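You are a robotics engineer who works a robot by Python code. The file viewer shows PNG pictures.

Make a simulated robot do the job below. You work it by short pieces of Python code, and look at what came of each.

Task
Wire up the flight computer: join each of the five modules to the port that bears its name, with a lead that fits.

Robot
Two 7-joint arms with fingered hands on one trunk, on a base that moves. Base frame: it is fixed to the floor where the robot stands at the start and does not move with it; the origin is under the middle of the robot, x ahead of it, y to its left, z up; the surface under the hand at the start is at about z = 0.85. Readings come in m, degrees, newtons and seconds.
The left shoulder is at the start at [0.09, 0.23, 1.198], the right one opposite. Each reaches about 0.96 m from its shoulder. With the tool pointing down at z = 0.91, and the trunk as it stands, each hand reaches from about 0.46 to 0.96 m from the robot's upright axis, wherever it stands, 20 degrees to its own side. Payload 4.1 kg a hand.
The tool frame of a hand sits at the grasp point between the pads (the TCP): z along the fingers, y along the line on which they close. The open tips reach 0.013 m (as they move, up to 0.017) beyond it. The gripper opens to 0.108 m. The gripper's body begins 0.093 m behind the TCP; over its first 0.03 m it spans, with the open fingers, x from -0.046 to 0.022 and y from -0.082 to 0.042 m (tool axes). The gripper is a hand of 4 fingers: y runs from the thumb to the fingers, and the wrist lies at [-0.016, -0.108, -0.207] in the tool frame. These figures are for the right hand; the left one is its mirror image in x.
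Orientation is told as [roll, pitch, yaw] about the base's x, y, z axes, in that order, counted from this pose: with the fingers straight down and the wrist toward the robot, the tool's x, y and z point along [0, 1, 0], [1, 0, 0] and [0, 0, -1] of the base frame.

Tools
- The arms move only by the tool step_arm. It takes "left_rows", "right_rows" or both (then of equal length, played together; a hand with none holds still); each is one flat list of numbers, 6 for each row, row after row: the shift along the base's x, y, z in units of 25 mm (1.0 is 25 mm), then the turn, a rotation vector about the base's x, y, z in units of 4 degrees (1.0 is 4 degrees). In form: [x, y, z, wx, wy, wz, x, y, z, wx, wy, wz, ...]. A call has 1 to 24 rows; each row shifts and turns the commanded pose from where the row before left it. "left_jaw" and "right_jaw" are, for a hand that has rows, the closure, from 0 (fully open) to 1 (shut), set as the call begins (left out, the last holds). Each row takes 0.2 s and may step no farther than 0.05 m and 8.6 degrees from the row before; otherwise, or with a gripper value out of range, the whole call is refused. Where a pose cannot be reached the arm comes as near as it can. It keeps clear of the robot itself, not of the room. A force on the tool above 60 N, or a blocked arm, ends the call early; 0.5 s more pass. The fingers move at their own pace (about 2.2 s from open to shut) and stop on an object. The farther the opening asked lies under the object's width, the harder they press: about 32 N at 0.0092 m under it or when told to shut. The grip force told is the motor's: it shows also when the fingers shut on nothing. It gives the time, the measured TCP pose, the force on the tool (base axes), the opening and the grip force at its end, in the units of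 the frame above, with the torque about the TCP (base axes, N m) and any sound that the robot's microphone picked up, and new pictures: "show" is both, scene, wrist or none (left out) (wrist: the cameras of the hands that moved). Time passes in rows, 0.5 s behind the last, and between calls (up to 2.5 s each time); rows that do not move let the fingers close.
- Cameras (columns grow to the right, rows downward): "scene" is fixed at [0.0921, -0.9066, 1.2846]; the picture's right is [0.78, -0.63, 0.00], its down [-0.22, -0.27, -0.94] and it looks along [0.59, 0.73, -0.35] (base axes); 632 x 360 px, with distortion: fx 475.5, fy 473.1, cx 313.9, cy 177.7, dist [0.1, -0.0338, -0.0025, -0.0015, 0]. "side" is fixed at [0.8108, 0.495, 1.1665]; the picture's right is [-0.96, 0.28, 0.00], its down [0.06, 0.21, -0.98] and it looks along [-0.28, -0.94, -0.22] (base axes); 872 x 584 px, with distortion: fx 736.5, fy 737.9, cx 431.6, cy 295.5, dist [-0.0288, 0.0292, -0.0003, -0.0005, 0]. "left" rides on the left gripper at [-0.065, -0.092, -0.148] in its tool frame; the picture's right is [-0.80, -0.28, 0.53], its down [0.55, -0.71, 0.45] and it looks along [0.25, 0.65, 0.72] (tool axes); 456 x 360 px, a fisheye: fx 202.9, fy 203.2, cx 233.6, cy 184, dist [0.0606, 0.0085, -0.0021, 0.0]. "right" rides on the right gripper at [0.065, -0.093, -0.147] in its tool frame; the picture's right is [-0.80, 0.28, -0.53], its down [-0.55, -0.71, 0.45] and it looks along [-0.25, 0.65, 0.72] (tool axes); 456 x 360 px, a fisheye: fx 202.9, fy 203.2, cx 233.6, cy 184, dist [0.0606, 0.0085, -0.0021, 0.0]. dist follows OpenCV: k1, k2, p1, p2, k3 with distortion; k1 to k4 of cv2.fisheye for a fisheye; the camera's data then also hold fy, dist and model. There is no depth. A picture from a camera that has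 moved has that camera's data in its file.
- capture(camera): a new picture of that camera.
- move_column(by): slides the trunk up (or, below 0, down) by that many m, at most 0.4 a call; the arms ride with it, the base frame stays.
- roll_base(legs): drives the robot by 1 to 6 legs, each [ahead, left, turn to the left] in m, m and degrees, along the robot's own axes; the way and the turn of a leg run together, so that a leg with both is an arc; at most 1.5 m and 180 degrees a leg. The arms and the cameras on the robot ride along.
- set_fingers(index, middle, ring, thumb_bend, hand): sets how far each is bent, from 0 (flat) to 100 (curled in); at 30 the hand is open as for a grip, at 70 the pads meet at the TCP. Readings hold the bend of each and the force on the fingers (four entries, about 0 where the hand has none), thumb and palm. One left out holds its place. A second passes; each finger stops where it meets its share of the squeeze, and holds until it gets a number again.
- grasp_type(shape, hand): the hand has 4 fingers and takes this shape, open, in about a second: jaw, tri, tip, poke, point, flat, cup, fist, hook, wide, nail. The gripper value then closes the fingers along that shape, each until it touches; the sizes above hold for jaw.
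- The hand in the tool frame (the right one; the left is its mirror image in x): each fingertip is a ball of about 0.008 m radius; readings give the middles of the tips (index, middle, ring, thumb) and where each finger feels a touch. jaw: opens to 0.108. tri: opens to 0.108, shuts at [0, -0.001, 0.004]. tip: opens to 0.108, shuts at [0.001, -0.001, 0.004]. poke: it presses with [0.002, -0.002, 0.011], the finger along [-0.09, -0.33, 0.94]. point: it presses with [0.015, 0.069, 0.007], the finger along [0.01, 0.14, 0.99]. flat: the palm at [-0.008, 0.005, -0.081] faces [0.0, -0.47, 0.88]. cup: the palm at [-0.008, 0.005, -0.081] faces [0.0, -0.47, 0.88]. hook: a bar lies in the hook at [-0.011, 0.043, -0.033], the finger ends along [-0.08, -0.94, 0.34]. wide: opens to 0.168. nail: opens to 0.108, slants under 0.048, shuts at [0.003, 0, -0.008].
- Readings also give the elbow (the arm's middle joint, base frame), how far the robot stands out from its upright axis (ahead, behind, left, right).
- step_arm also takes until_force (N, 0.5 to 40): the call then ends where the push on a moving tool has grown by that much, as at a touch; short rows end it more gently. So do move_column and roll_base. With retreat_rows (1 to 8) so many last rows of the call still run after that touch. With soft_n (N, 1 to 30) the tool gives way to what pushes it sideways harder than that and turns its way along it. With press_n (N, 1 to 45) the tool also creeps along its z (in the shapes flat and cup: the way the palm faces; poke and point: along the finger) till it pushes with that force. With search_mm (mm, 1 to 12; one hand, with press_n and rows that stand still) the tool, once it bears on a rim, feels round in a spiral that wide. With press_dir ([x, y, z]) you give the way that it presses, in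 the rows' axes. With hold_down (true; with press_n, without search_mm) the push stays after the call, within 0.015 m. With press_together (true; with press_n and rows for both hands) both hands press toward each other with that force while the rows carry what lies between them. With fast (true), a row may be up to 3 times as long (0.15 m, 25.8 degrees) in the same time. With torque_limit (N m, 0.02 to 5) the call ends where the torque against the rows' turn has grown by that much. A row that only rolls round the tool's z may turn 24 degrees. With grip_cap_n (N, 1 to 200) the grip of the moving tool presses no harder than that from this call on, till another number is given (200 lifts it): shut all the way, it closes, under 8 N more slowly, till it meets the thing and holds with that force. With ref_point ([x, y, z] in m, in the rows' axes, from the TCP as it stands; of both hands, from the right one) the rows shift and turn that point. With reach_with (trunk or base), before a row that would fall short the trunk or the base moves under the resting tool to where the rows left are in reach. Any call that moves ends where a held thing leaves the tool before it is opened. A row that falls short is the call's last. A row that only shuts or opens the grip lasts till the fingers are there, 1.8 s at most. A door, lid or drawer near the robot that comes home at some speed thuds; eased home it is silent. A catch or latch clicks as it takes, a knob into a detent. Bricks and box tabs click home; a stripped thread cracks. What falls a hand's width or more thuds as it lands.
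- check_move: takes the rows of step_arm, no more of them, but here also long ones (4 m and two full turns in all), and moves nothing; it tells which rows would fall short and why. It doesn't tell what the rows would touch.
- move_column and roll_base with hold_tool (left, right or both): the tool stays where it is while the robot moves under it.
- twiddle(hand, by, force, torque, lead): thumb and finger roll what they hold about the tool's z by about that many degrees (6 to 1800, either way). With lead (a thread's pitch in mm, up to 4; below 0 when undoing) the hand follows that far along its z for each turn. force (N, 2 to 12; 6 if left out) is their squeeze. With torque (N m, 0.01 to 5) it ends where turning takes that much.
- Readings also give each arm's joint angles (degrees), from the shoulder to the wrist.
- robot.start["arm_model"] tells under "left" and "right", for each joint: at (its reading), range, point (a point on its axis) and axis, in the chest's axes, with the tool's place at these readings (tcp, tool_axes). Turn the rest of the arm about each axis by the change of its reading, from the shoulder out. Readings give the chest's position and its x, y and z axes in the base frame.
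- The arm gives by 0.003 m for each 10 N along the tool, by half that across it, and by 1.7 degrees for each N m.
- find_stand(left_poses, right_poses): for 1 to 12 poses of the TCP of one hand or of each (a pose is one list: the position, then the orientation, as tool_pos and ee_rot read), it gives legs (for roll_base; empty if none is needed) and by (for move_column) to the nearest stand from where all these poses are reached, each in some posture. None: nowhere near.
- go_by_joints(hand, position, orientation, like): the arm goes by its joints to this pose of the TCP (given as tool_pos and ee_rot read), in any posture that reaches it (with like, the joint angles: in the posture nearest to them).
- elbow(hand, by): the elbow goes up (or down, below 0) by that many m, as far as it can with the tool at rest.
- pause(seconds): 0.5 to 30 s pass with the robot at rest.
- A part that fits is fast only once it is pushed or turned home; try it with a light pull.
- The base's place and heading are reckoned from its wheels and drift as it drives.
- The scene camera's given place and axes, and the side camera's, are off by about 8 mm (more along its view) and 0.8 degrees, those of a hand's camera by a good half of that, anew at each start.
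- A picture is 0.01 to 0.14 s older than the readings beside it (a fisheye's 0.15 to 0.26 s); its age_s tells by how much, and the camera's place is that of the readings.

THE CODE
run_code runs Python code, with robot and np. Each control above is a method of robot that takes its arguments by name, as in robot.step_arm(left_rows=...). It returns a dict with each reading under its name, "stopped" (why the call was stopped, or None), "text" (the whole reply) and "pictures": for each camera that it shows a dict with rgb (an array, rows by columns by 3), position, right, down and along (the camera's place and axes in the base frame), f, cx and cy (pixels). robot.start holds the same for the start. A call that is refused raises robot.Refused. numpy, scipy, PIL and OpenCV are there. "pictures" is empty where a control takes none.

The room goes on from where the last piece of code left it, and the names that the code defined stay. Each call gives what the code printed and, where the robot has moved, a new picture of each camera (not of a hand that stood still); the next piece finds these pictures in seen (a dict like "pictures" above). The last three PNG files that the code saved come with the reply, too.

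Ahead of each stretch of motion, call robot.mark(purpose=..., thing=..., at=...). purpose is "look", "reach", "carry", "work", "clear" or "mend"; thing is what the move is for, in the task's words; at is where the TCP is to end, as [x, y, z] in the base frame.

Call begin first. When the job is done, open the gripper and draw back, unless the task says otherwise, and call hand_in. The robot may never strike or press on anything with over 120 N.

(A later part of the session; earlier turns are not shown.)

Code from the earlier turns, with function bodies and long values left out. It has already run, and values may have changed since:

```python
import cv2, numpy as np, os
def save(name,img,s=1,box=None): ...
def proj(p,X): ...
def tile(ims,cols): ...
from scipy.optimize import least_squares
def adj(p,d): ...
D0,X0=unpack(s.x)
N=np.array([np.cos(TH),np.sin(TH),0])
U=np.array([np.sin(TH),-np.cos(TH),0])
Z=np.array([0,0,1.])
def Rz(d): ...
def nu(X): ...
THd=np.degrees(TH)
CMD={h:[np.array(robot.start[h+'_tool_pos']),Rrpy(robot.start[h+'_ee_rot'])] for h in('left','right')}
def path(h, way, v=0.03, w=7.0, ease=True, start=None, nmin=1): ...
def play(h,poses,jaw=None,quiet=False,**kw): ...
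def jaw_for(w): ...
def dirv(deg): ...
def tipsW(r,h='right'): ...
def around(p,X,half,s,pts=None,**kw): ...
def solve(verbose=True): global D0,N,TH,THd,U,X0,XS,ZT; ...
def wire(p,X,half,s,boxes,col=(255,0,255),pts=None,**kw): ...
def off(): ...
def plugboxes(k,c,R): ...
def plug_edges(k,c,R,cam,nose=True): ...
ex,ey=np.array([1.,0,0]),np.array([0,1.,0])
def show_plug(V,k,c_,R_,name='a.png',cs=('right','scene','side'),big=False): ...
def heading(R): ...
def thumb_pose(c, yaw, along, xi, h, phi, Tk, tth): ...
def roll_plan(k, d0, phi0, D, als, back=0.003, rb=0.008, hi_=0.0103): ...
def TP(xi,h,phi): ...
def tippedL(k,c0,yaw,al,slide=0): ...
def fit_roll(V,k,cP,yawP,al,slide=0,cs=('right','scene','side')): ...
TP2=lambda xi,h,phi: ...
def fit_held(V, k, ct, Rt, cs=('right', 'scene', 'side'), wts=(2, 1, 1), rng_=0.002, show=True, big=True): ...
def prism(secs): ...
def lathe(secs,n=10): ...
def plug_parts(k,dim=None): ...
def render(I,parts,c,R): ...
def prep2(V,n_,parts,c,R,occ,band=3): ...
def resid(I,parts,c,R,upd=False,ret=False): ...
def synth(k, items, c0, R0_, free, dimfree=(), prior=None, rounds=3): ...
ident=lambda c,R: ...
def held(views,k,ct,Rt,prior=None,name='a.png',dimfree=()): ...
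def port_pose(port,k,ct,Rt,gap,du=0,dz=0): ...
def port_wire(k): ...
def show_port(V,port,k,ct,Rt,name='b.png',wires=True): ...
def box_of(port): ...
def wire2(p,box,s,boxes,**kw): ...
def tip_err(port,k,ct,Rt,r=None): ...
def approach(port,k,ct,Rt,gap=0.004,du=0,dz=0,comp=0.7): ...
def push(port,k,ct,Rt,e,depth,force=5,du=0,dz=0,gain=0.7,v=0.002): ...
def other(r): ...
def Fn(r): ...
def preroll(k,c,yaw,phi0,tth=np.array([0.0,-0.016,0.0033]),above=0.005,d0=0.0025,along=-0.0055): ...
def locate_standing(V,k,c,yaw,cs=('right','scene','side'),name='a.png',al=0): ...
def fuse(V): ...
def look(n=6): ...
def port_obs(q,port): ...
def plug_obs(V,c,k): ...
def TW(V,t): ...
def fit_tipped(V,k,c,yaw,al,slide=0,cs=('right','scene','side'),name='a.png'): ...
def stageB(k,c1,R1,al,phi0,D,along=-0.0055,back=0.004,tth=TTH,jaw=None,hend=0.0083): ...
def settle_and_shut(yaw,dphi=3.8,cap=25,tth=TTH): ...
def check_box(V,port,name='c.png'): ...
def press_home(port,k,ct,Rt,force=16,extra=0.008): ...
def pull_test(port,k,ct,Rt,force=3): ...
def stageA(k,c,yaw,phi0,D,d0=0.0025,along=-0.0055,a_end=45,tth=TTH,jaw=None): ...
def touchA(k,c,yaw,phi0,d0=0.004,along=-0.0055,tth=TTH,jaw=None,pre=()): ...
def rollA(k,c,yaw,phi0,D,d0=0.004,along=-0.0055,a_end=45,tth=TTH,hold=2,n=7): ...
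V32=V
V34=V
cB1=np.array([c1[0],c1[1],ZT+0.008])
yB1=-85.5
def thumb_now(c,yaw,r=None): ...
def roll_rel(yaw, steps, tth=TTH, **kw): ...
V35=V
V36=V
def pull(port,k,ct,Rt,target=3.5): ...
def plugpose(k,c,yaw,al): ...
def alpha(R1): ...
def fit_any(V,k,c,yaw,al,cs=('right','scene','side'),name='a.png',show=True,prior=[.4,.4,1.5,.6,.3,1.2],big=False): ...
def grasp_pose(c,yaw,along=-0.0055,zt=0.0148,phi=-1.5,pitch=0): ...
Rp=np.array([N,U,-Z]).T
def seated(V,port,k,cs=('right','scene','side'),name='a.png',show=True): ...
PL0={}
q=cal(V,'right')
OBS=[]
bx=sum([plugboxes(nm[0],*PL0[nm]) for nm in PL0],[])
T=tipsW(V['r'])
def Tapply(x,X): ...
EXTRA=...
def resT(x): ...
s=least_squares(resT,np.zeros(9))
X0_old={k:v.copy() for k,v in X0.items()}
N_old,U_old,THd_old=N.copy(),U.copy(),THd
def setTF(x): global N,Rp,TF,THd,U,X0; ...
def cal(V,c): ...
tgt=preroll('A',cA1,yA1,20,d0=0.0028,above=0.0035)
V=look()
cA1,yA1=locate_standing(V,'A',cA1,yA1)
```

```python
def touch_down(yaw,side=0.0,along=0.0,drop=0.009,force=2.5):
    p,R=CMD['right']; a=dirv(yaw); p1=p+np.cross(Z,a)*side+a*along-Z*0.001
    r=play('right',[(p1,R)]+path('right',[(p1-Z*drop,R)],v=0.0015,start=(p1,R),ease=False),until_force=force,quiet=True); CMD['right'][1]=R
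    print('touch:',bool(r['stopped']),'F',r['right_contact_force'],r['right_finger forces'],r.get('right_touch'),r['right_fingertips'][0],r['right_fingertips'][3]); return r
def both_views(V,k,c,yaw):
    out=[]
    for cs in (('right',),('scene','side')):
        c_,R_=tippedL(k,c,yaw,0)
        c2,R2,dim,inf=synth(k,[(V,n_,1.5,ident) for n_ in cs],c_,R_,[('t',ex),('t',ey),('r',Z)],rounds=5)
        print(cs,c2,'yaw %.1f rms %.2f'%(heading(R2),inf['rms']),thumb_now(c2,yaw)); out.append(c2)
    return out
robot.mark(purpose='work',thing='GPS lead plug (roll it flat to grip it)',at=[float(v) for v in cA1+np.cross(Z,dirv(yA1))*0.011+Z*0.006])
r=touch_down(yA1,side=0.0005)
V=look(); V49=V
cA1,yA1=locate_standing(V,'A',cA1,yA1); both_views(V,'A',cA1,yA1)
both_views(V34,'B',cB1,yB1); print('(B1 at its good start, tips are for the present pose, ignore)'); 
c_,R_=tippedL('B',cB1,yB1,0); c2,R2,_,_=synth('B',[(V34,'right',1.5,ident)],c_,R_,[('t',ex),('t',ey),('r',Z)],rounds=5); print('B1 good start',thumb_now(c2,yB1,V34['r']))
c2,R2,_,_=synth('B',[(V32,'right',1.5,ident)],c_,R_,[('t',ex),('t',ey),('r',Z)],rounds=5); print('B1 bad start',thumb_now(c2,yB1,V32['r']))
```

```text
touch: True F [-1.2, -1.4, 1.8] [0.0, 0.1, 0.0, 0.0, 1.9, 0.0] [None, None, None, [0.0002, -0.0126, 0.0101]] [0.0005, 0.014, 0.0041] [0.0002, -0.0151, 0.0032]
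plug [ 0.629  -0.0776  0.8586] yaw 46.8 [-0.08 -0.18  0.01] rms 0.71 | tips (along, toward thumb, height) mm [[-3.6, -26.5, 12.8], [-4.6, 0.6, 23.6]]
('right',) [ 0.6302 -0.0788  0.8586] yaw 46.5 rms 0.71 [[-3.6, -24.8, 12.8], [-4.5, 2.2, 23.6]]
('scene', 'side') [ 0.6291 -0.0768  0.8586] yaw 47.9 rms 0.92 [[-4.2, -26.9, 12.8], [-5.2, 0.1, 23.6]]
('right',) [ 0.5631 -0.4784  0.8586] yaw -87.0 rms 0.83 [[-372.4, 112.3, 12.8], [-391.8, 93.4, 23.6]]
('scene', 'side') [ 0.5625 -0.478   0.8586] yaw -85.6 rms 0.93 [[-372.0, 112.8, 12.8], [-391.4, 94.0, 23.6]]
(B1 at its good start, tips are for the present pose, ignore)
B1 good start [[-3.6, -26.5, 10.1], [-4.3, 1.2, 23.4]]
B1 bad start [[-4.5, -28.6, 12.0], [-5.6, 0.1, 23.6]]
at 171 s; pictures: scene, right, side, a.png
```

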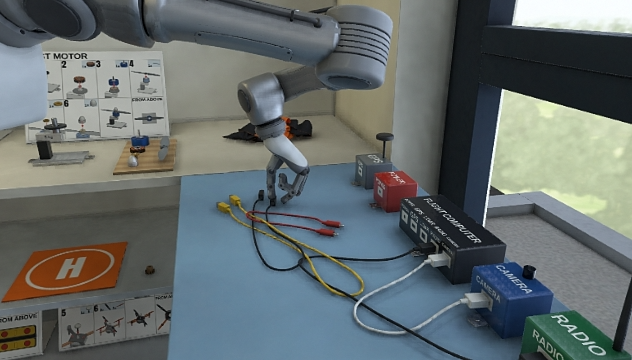

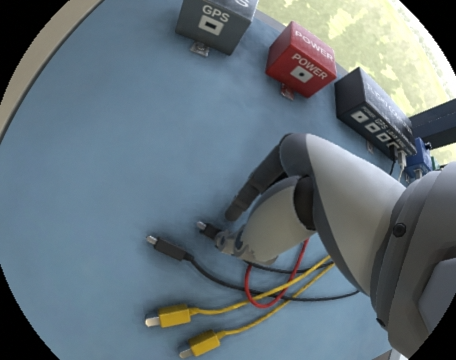

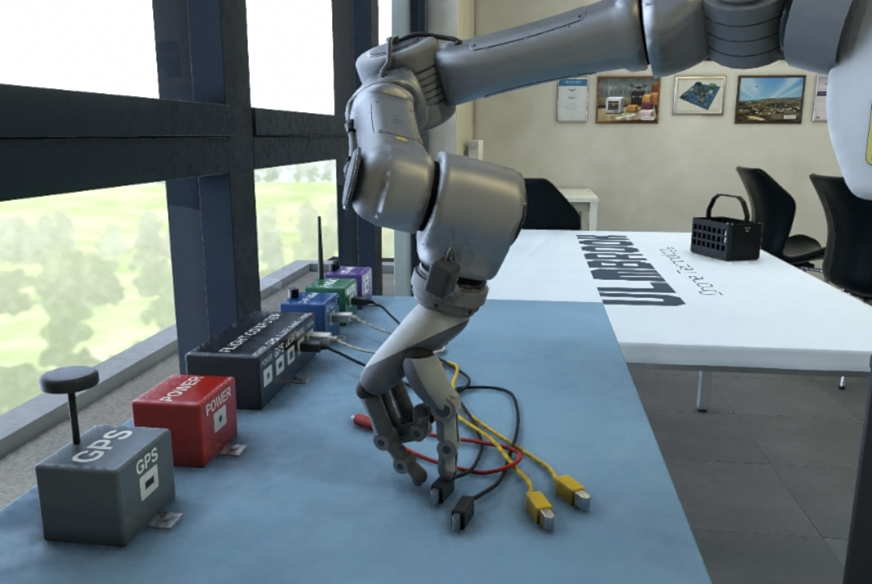

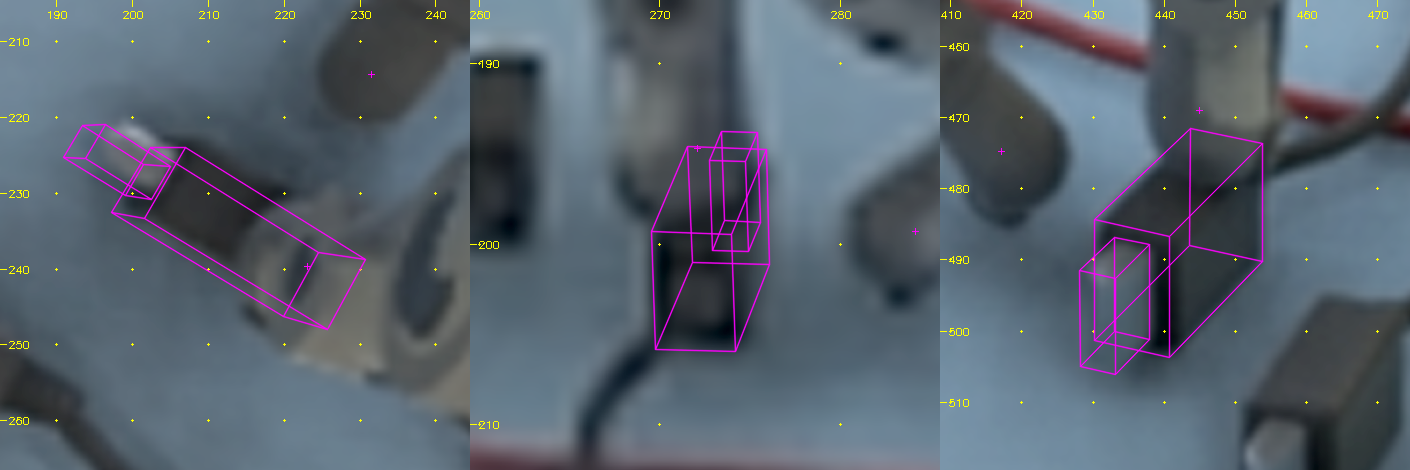

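```python
ROLL=[(0.0003,0.0,0),(0.002,0.0005,-0.5),(0.004,0.001,-1),(0.006,0.0012,-1.3),(0.008,0.0012,-1.3),(0.010,0.0013,-1.1),(0.012,0.0011,-0.9),(0.0137,0.0008,-0.7),(0.0148,0.0005,-0.7)]
cA1h=np.array([0.6299,-0.0784,ZT+0.008]); yA1=46.8
r=roll_rel(yA1,ROLL,press_n=3.8,press_dir=[0,0,-1])
V=look(); V50=V
print(thumb_now(cA1h,yA1))
c1,R1,al=fit_tipped(V,'A',cA1h,yA1,39,name='b.png')
c1r,R1r,alr=fit_tipped(V,'A',cA1h,yA1,39,name='a.png',cs=('right',))
```

```text
F [1.0, -0.3, 2.2] [1.0, 0.0, 0.1, 0.0, 0.8, 0.0] [[0.0013, 0.0092, 0.0093], None, None, [0.0001, -0.0093, 0.0083]] [0.0005, 0.014, 0.0041] [0.0002, -0.0151, 0.0032] [-0.1, 19.3, -42.0] None []
[[-2.8, -9.6, 10.6], [-3.7, 17.6, 21.0]]
centre [ 0.6257 -0.0744  0.8603] h 9.7 yaw 46.0 alpha 33.8 pitch(up) -1.6 rms 0.68 tips in plug frame [[-2.7, -7.9, 13.3], [-4.3, 15.9, -3.5]]
centre [ 0.6256 -0.0751  0.8582] h 7.6 yaw 46.1 alpha 33.8 pitch(up) -2.6 rms 0.76 tips in plug frame [[-2.2, -5.9, 14.1], [-3.9, 17.8, -2.7]]
at 173 s; pictures: scene, right, side, b.png, a.png
```

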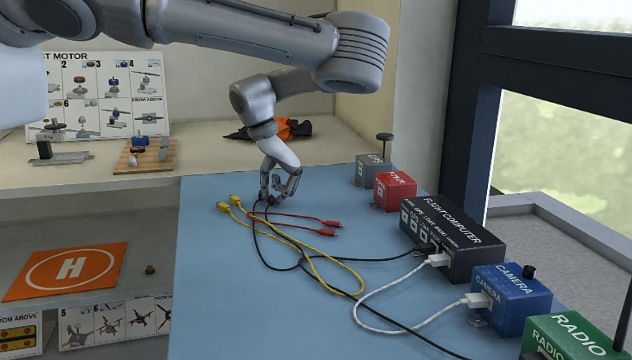

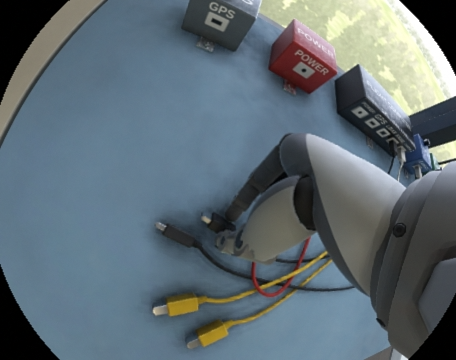

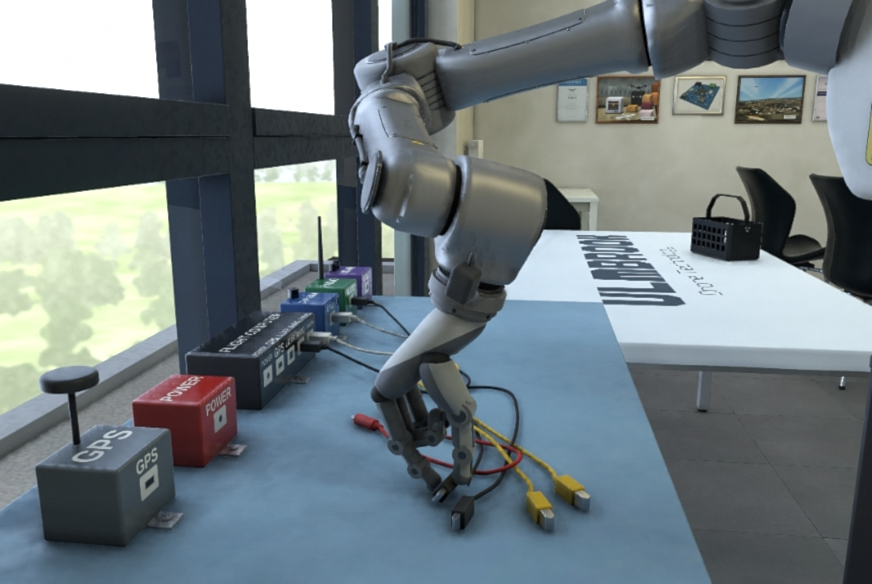

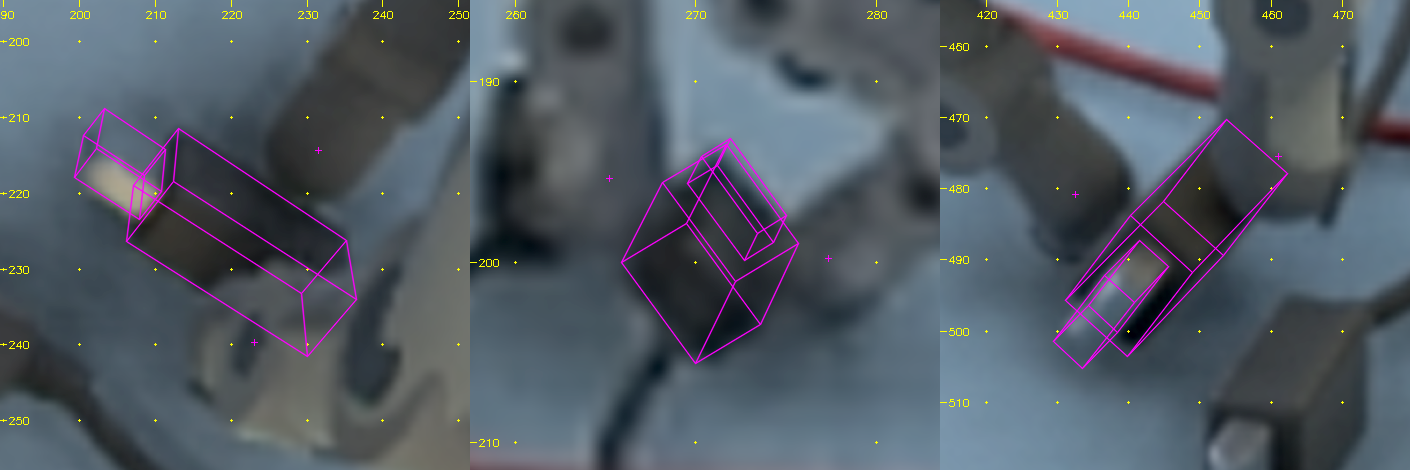

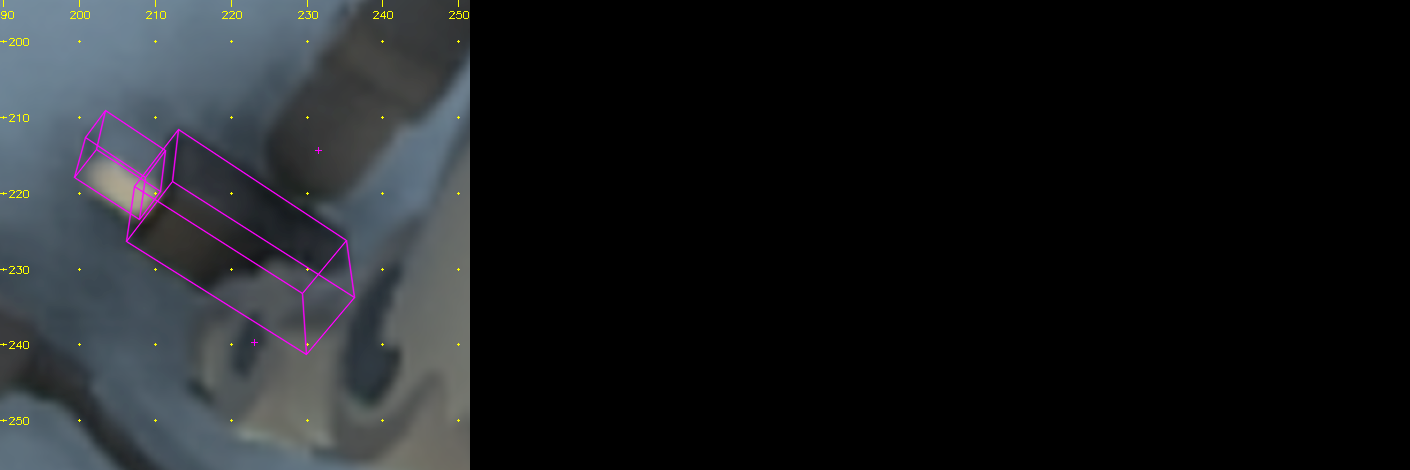

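```python
r=roll_rel(yA1,[(0.0003,-0.0004,-2.0),(0.0008,-0.0009,-4.0),(0.001,-0.001,-4.5)],press_n=4,press_dir=[0,0,-1])
V=look(); V51=V
print(thumb_now(cA1h,yA1))
c1,R1,al=fit_tipped(V,'A',cA1h,yA1,38,name='b.png')
```

```text
F [0.0, 0.5, 2.0] [0.7, 0.0, 0.1, 0.0, 1.4, 0.0] [[0.0012, 0.0096, 0.0086], None, None, [-0.0001, -0.0102, 0.0071]] [0.0003, 0.0157, 0.0046] [0.0002, -0.0167, 0.0027] [0.0, 14.8, -41.9] None []
[[-3.5, -11.3, 9.0], [-4.3, 19.5, 19.1]]
centre [ 0.6257 -0.0757  0.8595] h 8.8 yaw 45.2 alpha 33.4 pitch(up) -2.5 rms 0.75 tips in plug frame [[-2.1, -8.9, 13.6], [-4.2, 16.4, -6.5]]
at 174 s; pictures: scene, right, side, b.png
```

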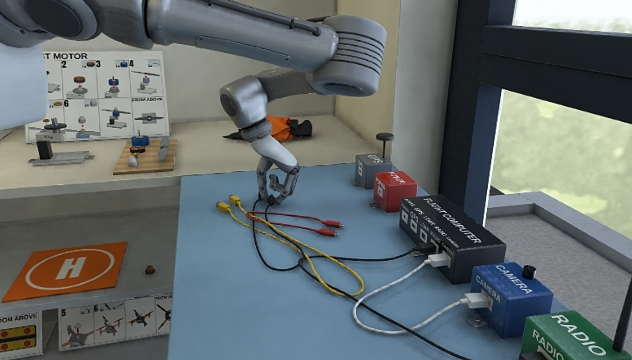

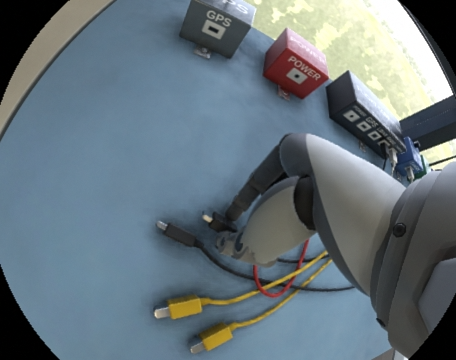

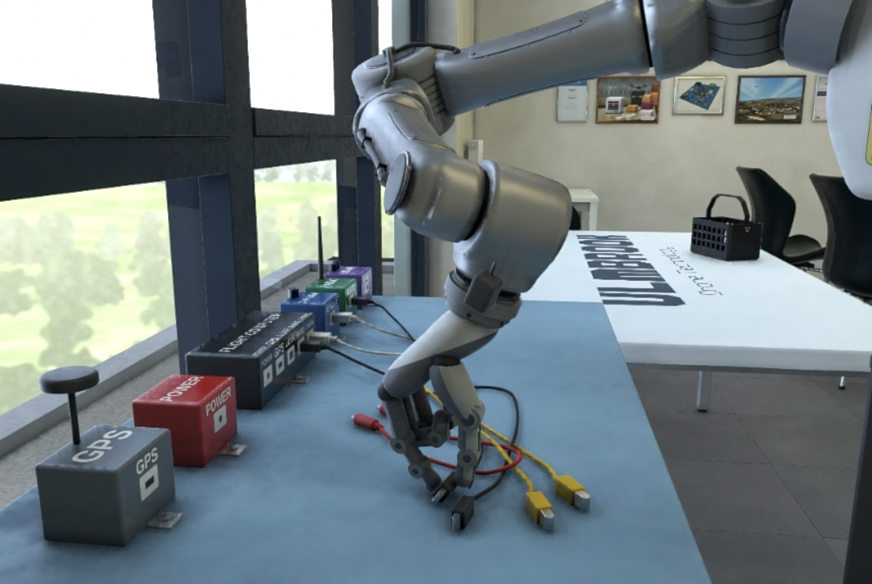

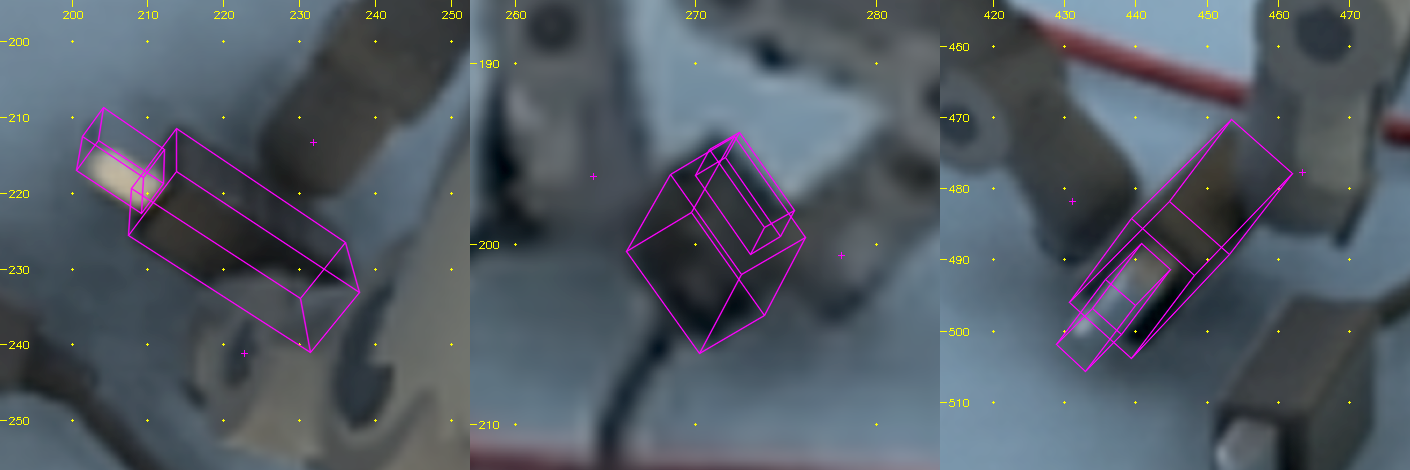

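```python
robot.mark(purpose='mend',thing='GPS lead plug (thumb slid off its edge; set it anew)',at=[float(v) for v in tgt[0]])
r=roll_rel(yA1,[(0.0,0.003,0.5),(-0.002,0.0068,1.5),(-0.006,0.009,2.5),(-0.010,0.0095,3.2)])
V=look(); V52=V
print(thumb_now(cA1h,yA1))
for al0 in (0,88): c1,R1,al=fit_any(V,'A',cA1h+np.cross(Z,dirv(yA1))*0.012*(al0>0),yA1,al0,name='a.png' if al0==0 else 'b.png')
```

```text
F [0.1, -0.2, -0.7] [0.0, 0.0, 0.0, 0.0, 0.0, 0.0] None [0.0009, 0.0143, 0.006] [-0.0004, -0.0159, 0.0036] [-0.2, 16.7, -41.9] stopped in row 4 (right hand): the held thing left the tool; the commanded pose is now the measured one ['stopped in row 4 (right hand): the held thing left the tool; the commanded pose is now the measured one']
[[-1.2, -13.1, 15.9], [-3.1, 15.1, 26.8]]
centre [ 0.6296 -0.077   0.8577] h 7.1 (on table 8.2) yaw 41.6 alpha 1.9 pitch -3.2 rms 0.67 tips in plug [[-1.1, 8.2, 14.7], [-6.2, 19.9, -12.9]]
centre [ 0.6197 -0.0635  0.857 ] h 6.3 (on table 9.4) yaw 51.7 alpha 35.6 pitch 3.6 rms 0.70 tips in plug [[-7.0, -9.4, 30.4], [-5.8, 15.9, 13.7]]
at 175 s; pictures: scene, right, side, a.png, b.png
```

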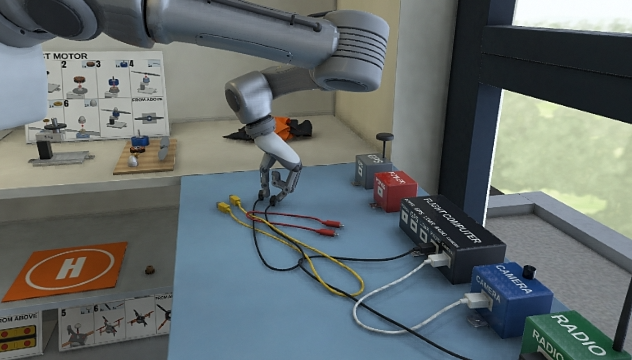

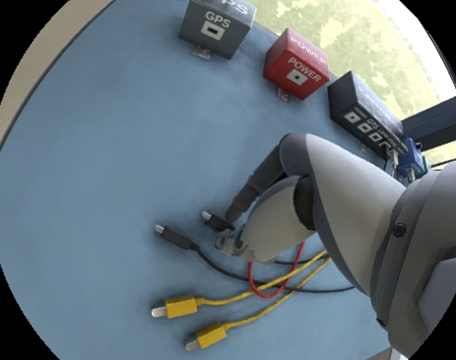

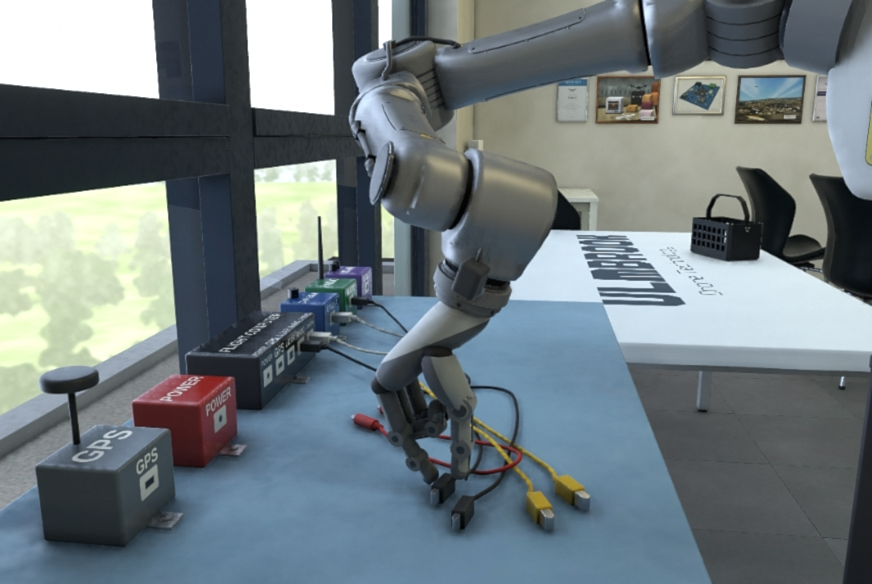

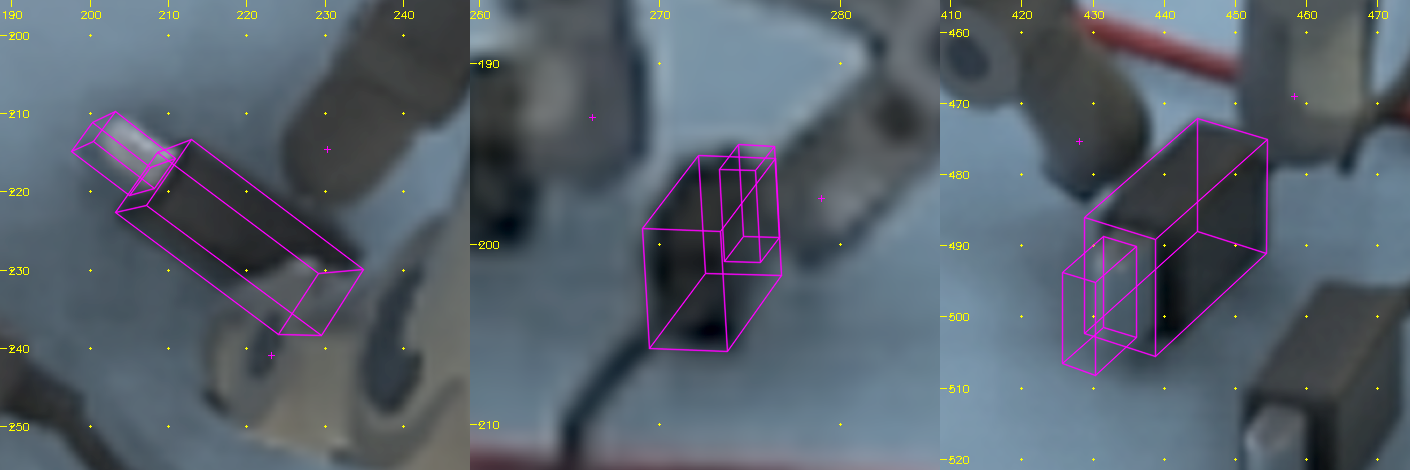

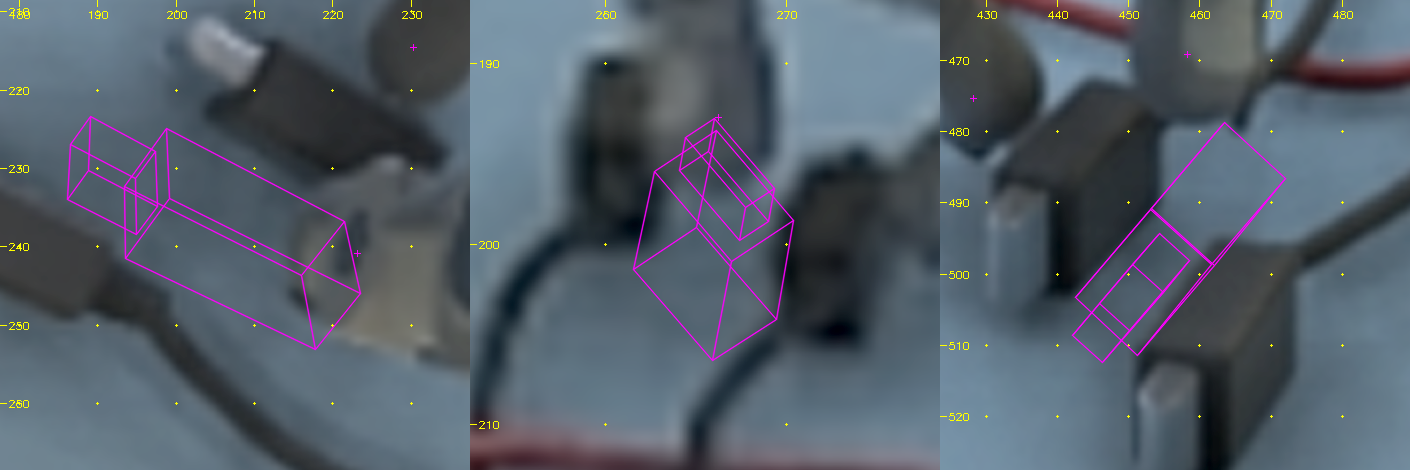

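```python
cs_=both_views(V,'A',cA1h,46); cA1h=(cs_[0]*0.7+cs_[1]*0.3); yA1=46.0
TT=np.array(V['r']['right_fingertips'][3]); o=off()
a1=thumb_pose(cA1h,yA1,-0.005,0.0012-0.005,0.016+0.0115,18.5,0.010,TT)
r=play('right',path('right',[(a1[0]-o*0.5,a1[1])],v=0.005,w=2,ease=False),quiet=True)
V=look(); V53=V
both_views(V,'A',cA1h,yA1); print(V['r']['right_fingertips'],off())
show_plug(V,'A',*tippedL('A',cA1h,yA1,0))
```

```text
('right',) [ 0.6303 -0.0769  0.8586] yaw 45.1 rms 0.80 [[-2.3, -13.8, 15.9], [-4.6, 14.3, 26.8]]
('scene', 'side') [ 0.6288 -0.0763  0.8586] yaw 46.2 rms 0.80 [[-1.7, -15.4, 15.9], [-4.1, 12.8, 26.8]]
('right',) [ 0.6299 -0.0782  0.8586] yaw 45.6 rms 0.78 [[-3.8, -25.4, 15.1], [-5.0, 2.5, 27.0]]
('scene', 'side') [ 0.6288 -0.0762  0.8586] yaw 46.4 rms 0.86 [[-4.4, -27.6, 15.1], [-5.6, 0.3, 27.0]]
[[0.0009, 0.0143, 0.006], [-0.0089, -0.004, -0.0506], [-0.0264, -0.0081, -0.0594], [-0.0004, -0.0159, 0.0036]] [-0.0011 -0.0006 -0.0005]
at 176 s; pictures: scene, right, side, a.png
```

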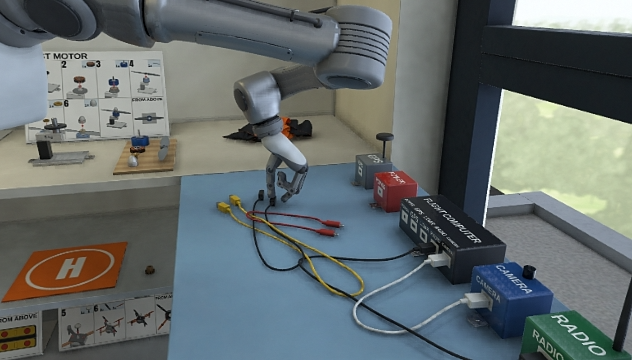

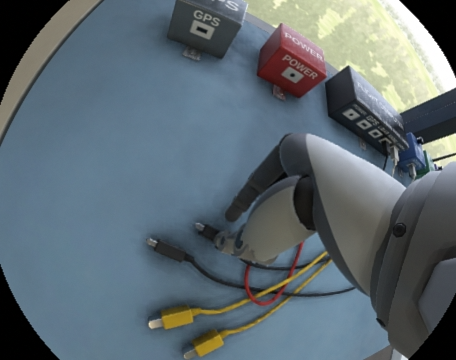

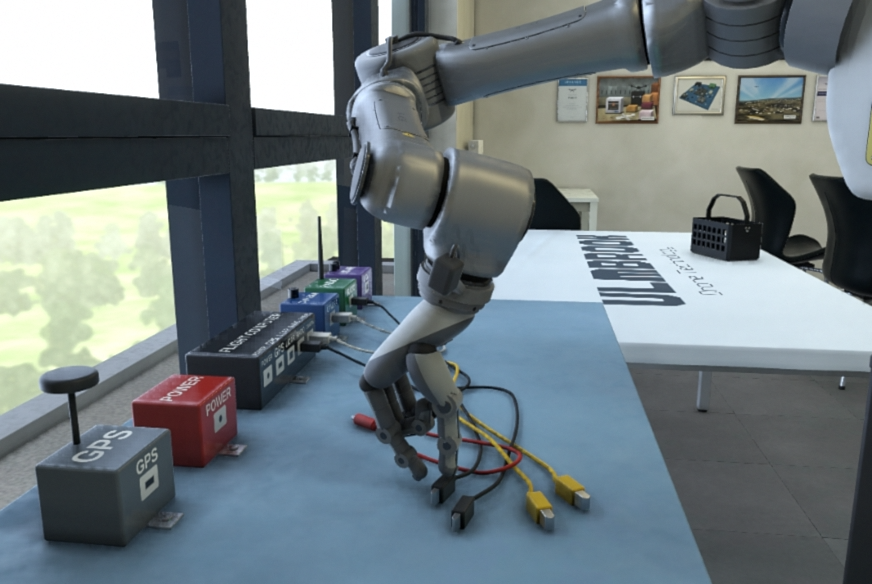

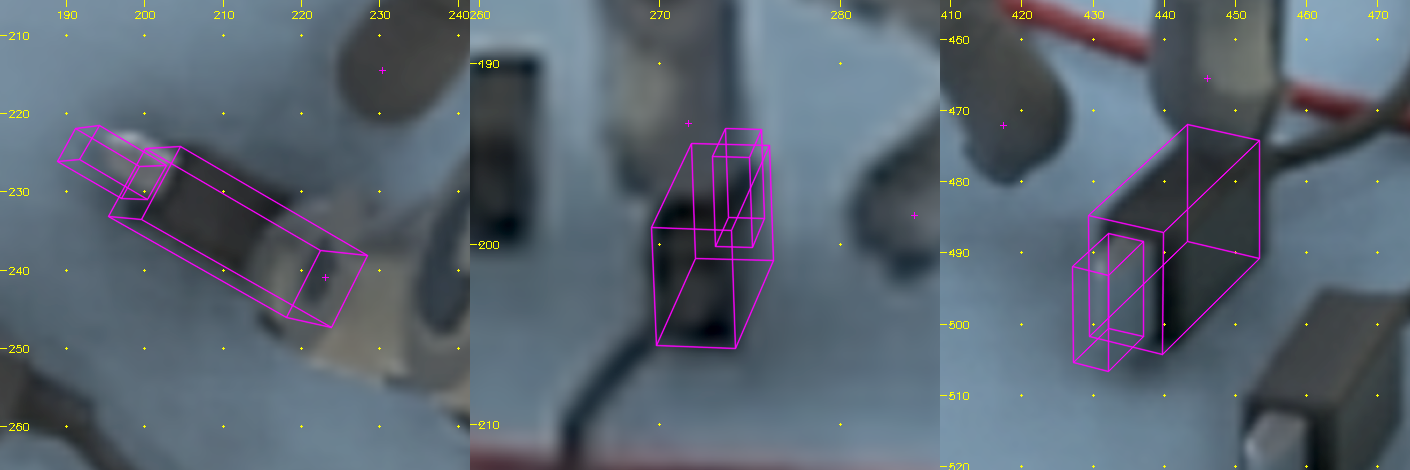

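```python
r=touch_down(yA1,side=-0.0016,drop=0.008,force=3.0)
V=look(); V54=V
cs_=both_views(V,'A',cA1h,yA1); s0=thumb_now(cs_[0],yA1)[1][1]; print('start',s0)
if r['stopped'] and -0.3<s0<2.2:
    robot.mark(purpose='work',thing='GPS lead plug (roll it flat to grip it)',at=[float(v) for v in cA1h+np.cross(Z,dirv(yA1))*0.011+Z*0.006])
    cA1h=cs_[0]
    r=roll_rel(yA1,[(0.0003,-0.0003,0),(0.0018,-0.0003,0),(0.0035,-0.0002,0),(0.0052,0,0),(0.007,0,0)],press_n=4.5,press_dir=[0,0,-1])
    V=look(); V55=V
    print(thumb_now(cA1h,yA1))
    c1,R1,al=fit_tipped(V,'A',cA1h,yA1,20,name='b.png')
```

```text
touch: True F [-0.1, 0.1, 0.6] [0.0, 0.0, 0.0, 0.0, 0.8, 0.1] [None, None, None, [0.0013, -0.0166, 0.0129]] [0.0009, 0.0143, 0.006] [-0.0004, -0.0159, 0.0036]
('right',) [ 0.6295 -0.0776  0.8586] yaw 46.8 rms 0.81 [[-4.9, -27.9, 12.4], [-6.1, 0.0, 24.3]]
('scene', 'side') [ 0.6288 -0.076   0.8586] yaw 46.6 rms 0.93 [[-5.5, -29.4, 12.4], [-6.7, -1.6, 24.3]]
start 0.0
F [0.4, -0.4, 5.2] [0.0, 0.1, 0.0, 0.0, 5.3, 0.0] [None, None, None, [-0.0015, -0.0122, 0.0081]] [0.0009, 0.0143, 0.006] [0.0005, -0.0152, 0.003] [0.1, 18.6, -44.2] None []
[[-4.6, -22.4, 12.6], [-4.9, 4.6, 24.8]]
centre [ 0.6266 -0.076   0.8588] h 8.2 yaw 44.3 alpha 14.0 pitch(up) -3.4 rms 0.77 tips in plug frame [[-3.2, -2.1, 26.0], [-5.1, 16.2, 2.7]]
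at 179 s; pictures: scene, right, side, b.png
```

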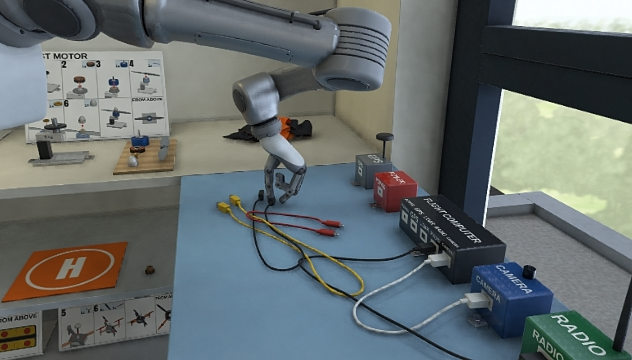

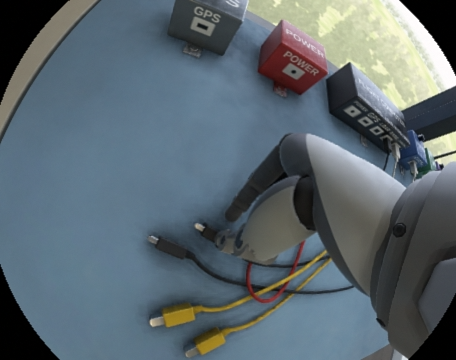

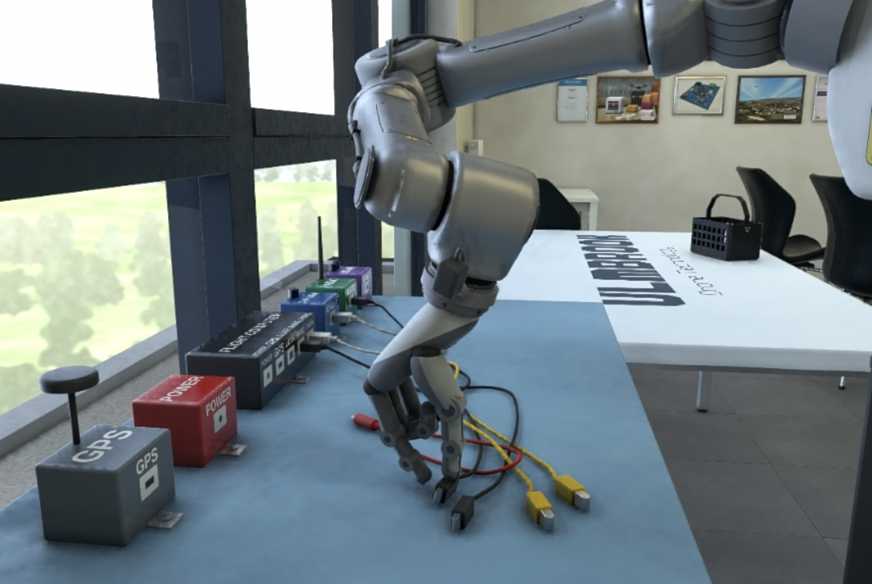

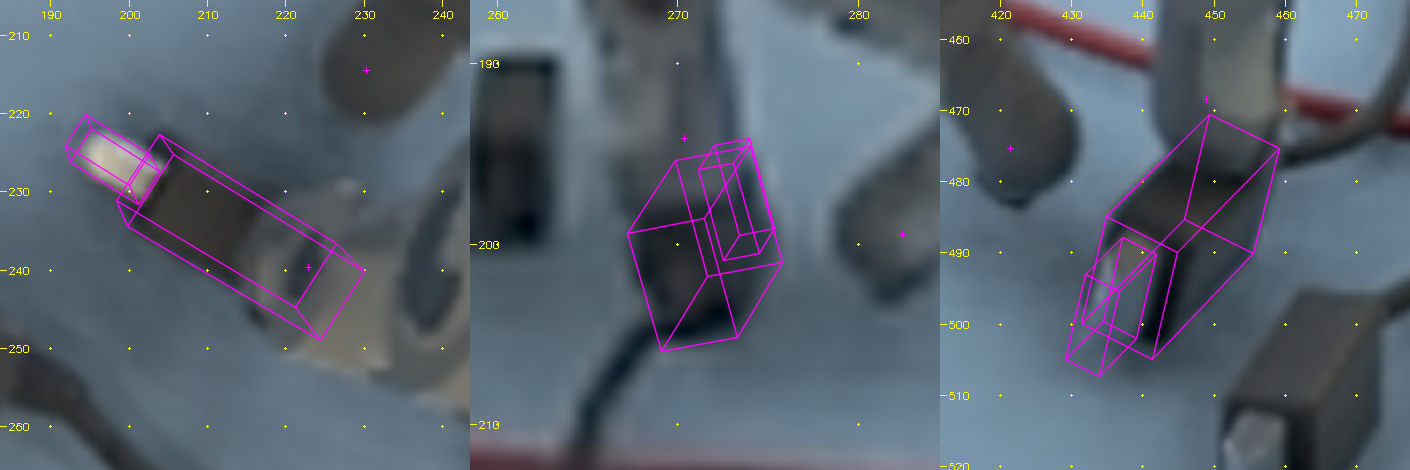

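```python
def contact_in_plug(V,k,c,yaw,al,cs,pivot=True):
    # one fit with the pivot edge held on the table
    a=dirv(yaw); s_=np.cross(Z,a); best=None
    c_,R_=tippedL(k,c,yaw,al)
    c1,R1,dim,inf=synth(k,[(V,n_,1.5 if n_=='right' else 1,ident) for n_ in cs],c_,R_,[('t',a),('t',s_),('r',Z),('r',a)],prior=[.5,.5,1,.4],rounds=4)
    al1=alpha(R1); c_,R_=tippedL(k,c,yaw,al1)
    c1,R1,dim,inf=synth(k,[(V,n_,1.5 if n_=='right' else 1,ident) for n_ in cs],c_,R_,[('t',a),('t',s_),('r',Z),('r',a)],prior=[.5,.5,1,1.0],rounds=4)
    t=V['r'].get('right_touch'); T=tipsW(V['r'])
    print(cs,'alpha %.1f yaw %.1f'%(alpha(R1),heading(R1)),'tips',np.round((T[[0,3]]-c1)@R1*1000,1).tolist(),'contact',None if not t or t[3] is None else np.round((TW(V,t[3])-c1)@R1*1000,1),'rms %.2f'%inf['rms']); return c1,R1
for VV,k,c,yw,al_ in ((V55,'A',cA1h,46,14),(V35,'B',cB1,yB1,19),(V36,'B',cB1,yB1,39),(V50,'A',cA1h,46,34)):
    print(VV['r']['clock'])
    for cs in (('right',),('right','scene','side')): contact_in_plug(VV,k,c,yw,al_,cs)
```

```text
179.0
('right',) alpha 14.0 yaw 44.0 tips [[-3.6, -2.7, 25.6], [-4.9, 15.7, 2.4]] contact [-6.8  9.8  2.2] rms 0.86
('right', 'scene', 'side') alpha 14.4 yaw 43.6 tips [[-3.3, -3.0, 25.9], [-4.8, 15.6, 2.8]] contact [-6.7  9.6  2.6] rms 0.79
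124.0
('right',) alpha 19.0 yaw -85.5 tips [[-3.2, -4.7, 22.4], [-5.0, 14.7, -1.0]] contact [-4.3  7.8 -0.1] rms 0.81
('right', 'scene', 'side') alpha 18.0 yaw -85.9 tips [[-3.1, -4.4, 22.7], [-5.1, 14.6, -1.0]] contact [-4.4  7.7  0. ] rms 0.70
125.3
('right',) alpha 40.3 yaw -85.7 tips [[-3.4, -11.1, 16.6], [-4.9, 17.1, 2.3]] contact [-5.2  9.3  1.6] rms 0.73
('right', 'scene', 'side') alpha 38.7 yaw -85.2 tips [[-3.7, -10.6, 16.7], [-4.9, 17.3, 1.7]] contact [-5.2  9.4  1.2] rms 0.71
172.9
('right',) alpha 33.6 yaw 45.2 tips [[-2.6, -7.8, 13.8], [-4.3, 16.0, -3.0]] contact [-4.2  8.3 -3.6] rms 0.78
('right', 'scene', 'side') alpha 33.5 yaw 46.6 tips [[-3.0, -7.5, 13.4], [-4.0, 16.3, -3.5]] contact [-4.   8.5 -4.1] rms 0.69
at 179 s; pictures: none, as the robot has not moved
```

```python
yA1=45.0
r=roll_rel(yA1,[(0.0017,0,-1.3),(0.0034,0,-2.7),(0.0051,-0.0001,-4.0),(0.0068,-0.0003,-5.3),(0.0085,-0.0007,-6.6),(0.0102,-0.0012,-7.6)],press_n=5,press_dir=[0,0,-1])
V=look(); V56=V
print(thumb_now(cA1h,yA1))
c1,R1,al=fit_tipped(V,'A',cA1h,yA1,40,name='b.png')
contact_in_plug(V,'A',cA1h,yA1,40,('right',));
```

```text
F [-1.3, 0.3, 2.5] [0.1, 0.0, 0.1, 0.0, 2.7, 0.0] [None, None, None, [0.0001, -0.0098, 0.0071]] [0.0009, 0.0143, 0.006] [0.0003, -0.016, 0.0045] [-0.1, 11.2, -44.1] None []
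[[-4.0, -11.9, 13.2], [-5.1, 17.5, 20.5]]
centre [ 0.6242 -0.0724  0.8598] h 9.1 yaw 44.6 alpha 40.6 pitch(up) 1.2 rms 0.78 tips in plug frame [[-3.8, -9.5, 17.4], [-4.9, 15.2, -0.2]]
('right',) alpha 44.8 yaw 46.6 tips [[-4.4, -10.3, 15.9], [-4.6, 15.7, 0.2]] contact [-4.9  9.1  1.5] rms 0.80
at 181 s; pictures: scene, right, side, b.png
```

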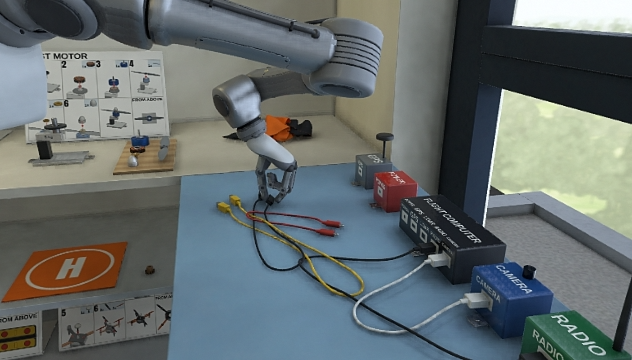

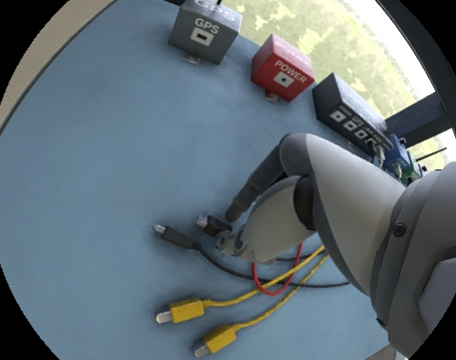

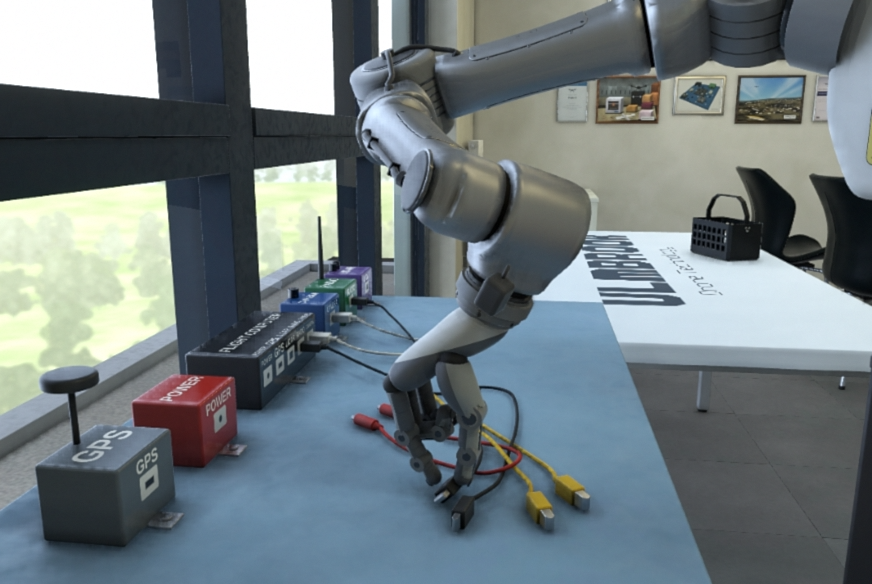

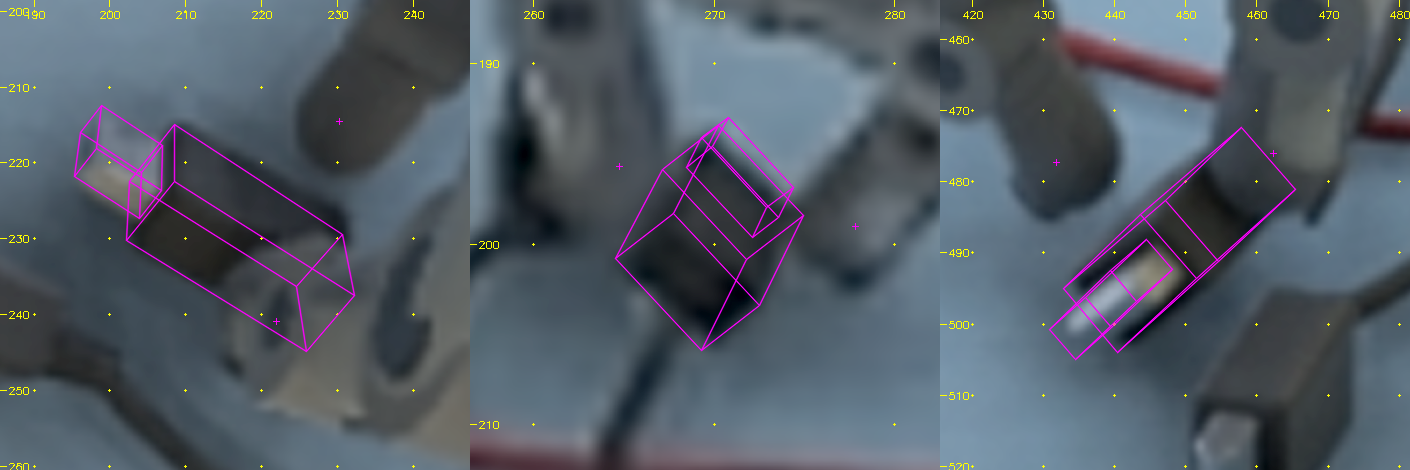

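```python
cQ,yq=stageB('A',c1,R1,al+1,11.2,0.0302)
V=look(); V57=V
c2,R2,al2=fit_any(V,'A',cQ+np.cross(Z,dirv(yq))*0.010,yq,85)
```

```text
d now 5.6 now minus plan [-0.1 -0.5 -0.2] off [ 0.3 -1.   0.4]
[[13.3, 20.8, 11.2], [14.6, 19.8, 11.2], [15.8, 18.7, 11.2], [17.0, 17.3, 10.4], [18.2, 15.3, 6.7], [19.2, 13.0, 2.5], [20.0, 10.5, -2.1], [20.0, 8.3, -6.0]]
t 183.3 stopped None | pos [0.6174, -0.0729, 0.8644] nu [ 0.5896 -0.197   0.8644] rot [0.2, -5.8, -45.3] | err mm [-1.  -0.   0.9]
   F [-0.2, 1.5, 5.6] T [0.1, 0.05, -0.01] w 0.0138 grip 0.0 ff [1.4, 0.0, 0.0, 0.0, 6.4, 0.1] tips [[-0.0003, 0.0162, 0.0048], [-0.0089, -0.004, -0.0506], [-0.0264, -0.0081, -0.0594], [-0.0005, -0.015, 0.0027]] q [51.7, 57.8, -77.3, 116.9, -139.3, 110.8, -33.2]
   extra {'right_touch': [[0.0001, 0.0086, 0.0033], None, None, [0.0033, -0.0159, 0.011]], "right joints allow a turn about the tool's z of": [280.0, -160.0]}
[[0.0001, 0.0086, 0.0033], None, None, [0.0033, -0.0159, 0.011]]
centre [ 0.6218 -0.0697  0.8562] h 5.6 (on table 5.4) yaw 44.8 alpha 87.1 pitch -1.6 rms 0.73 tips in plug [[-5.8, -16.3, 6.0], [-5.9, 14.8, 3.3]]
at 189 s; pictures: scene, right, side, a.png
```

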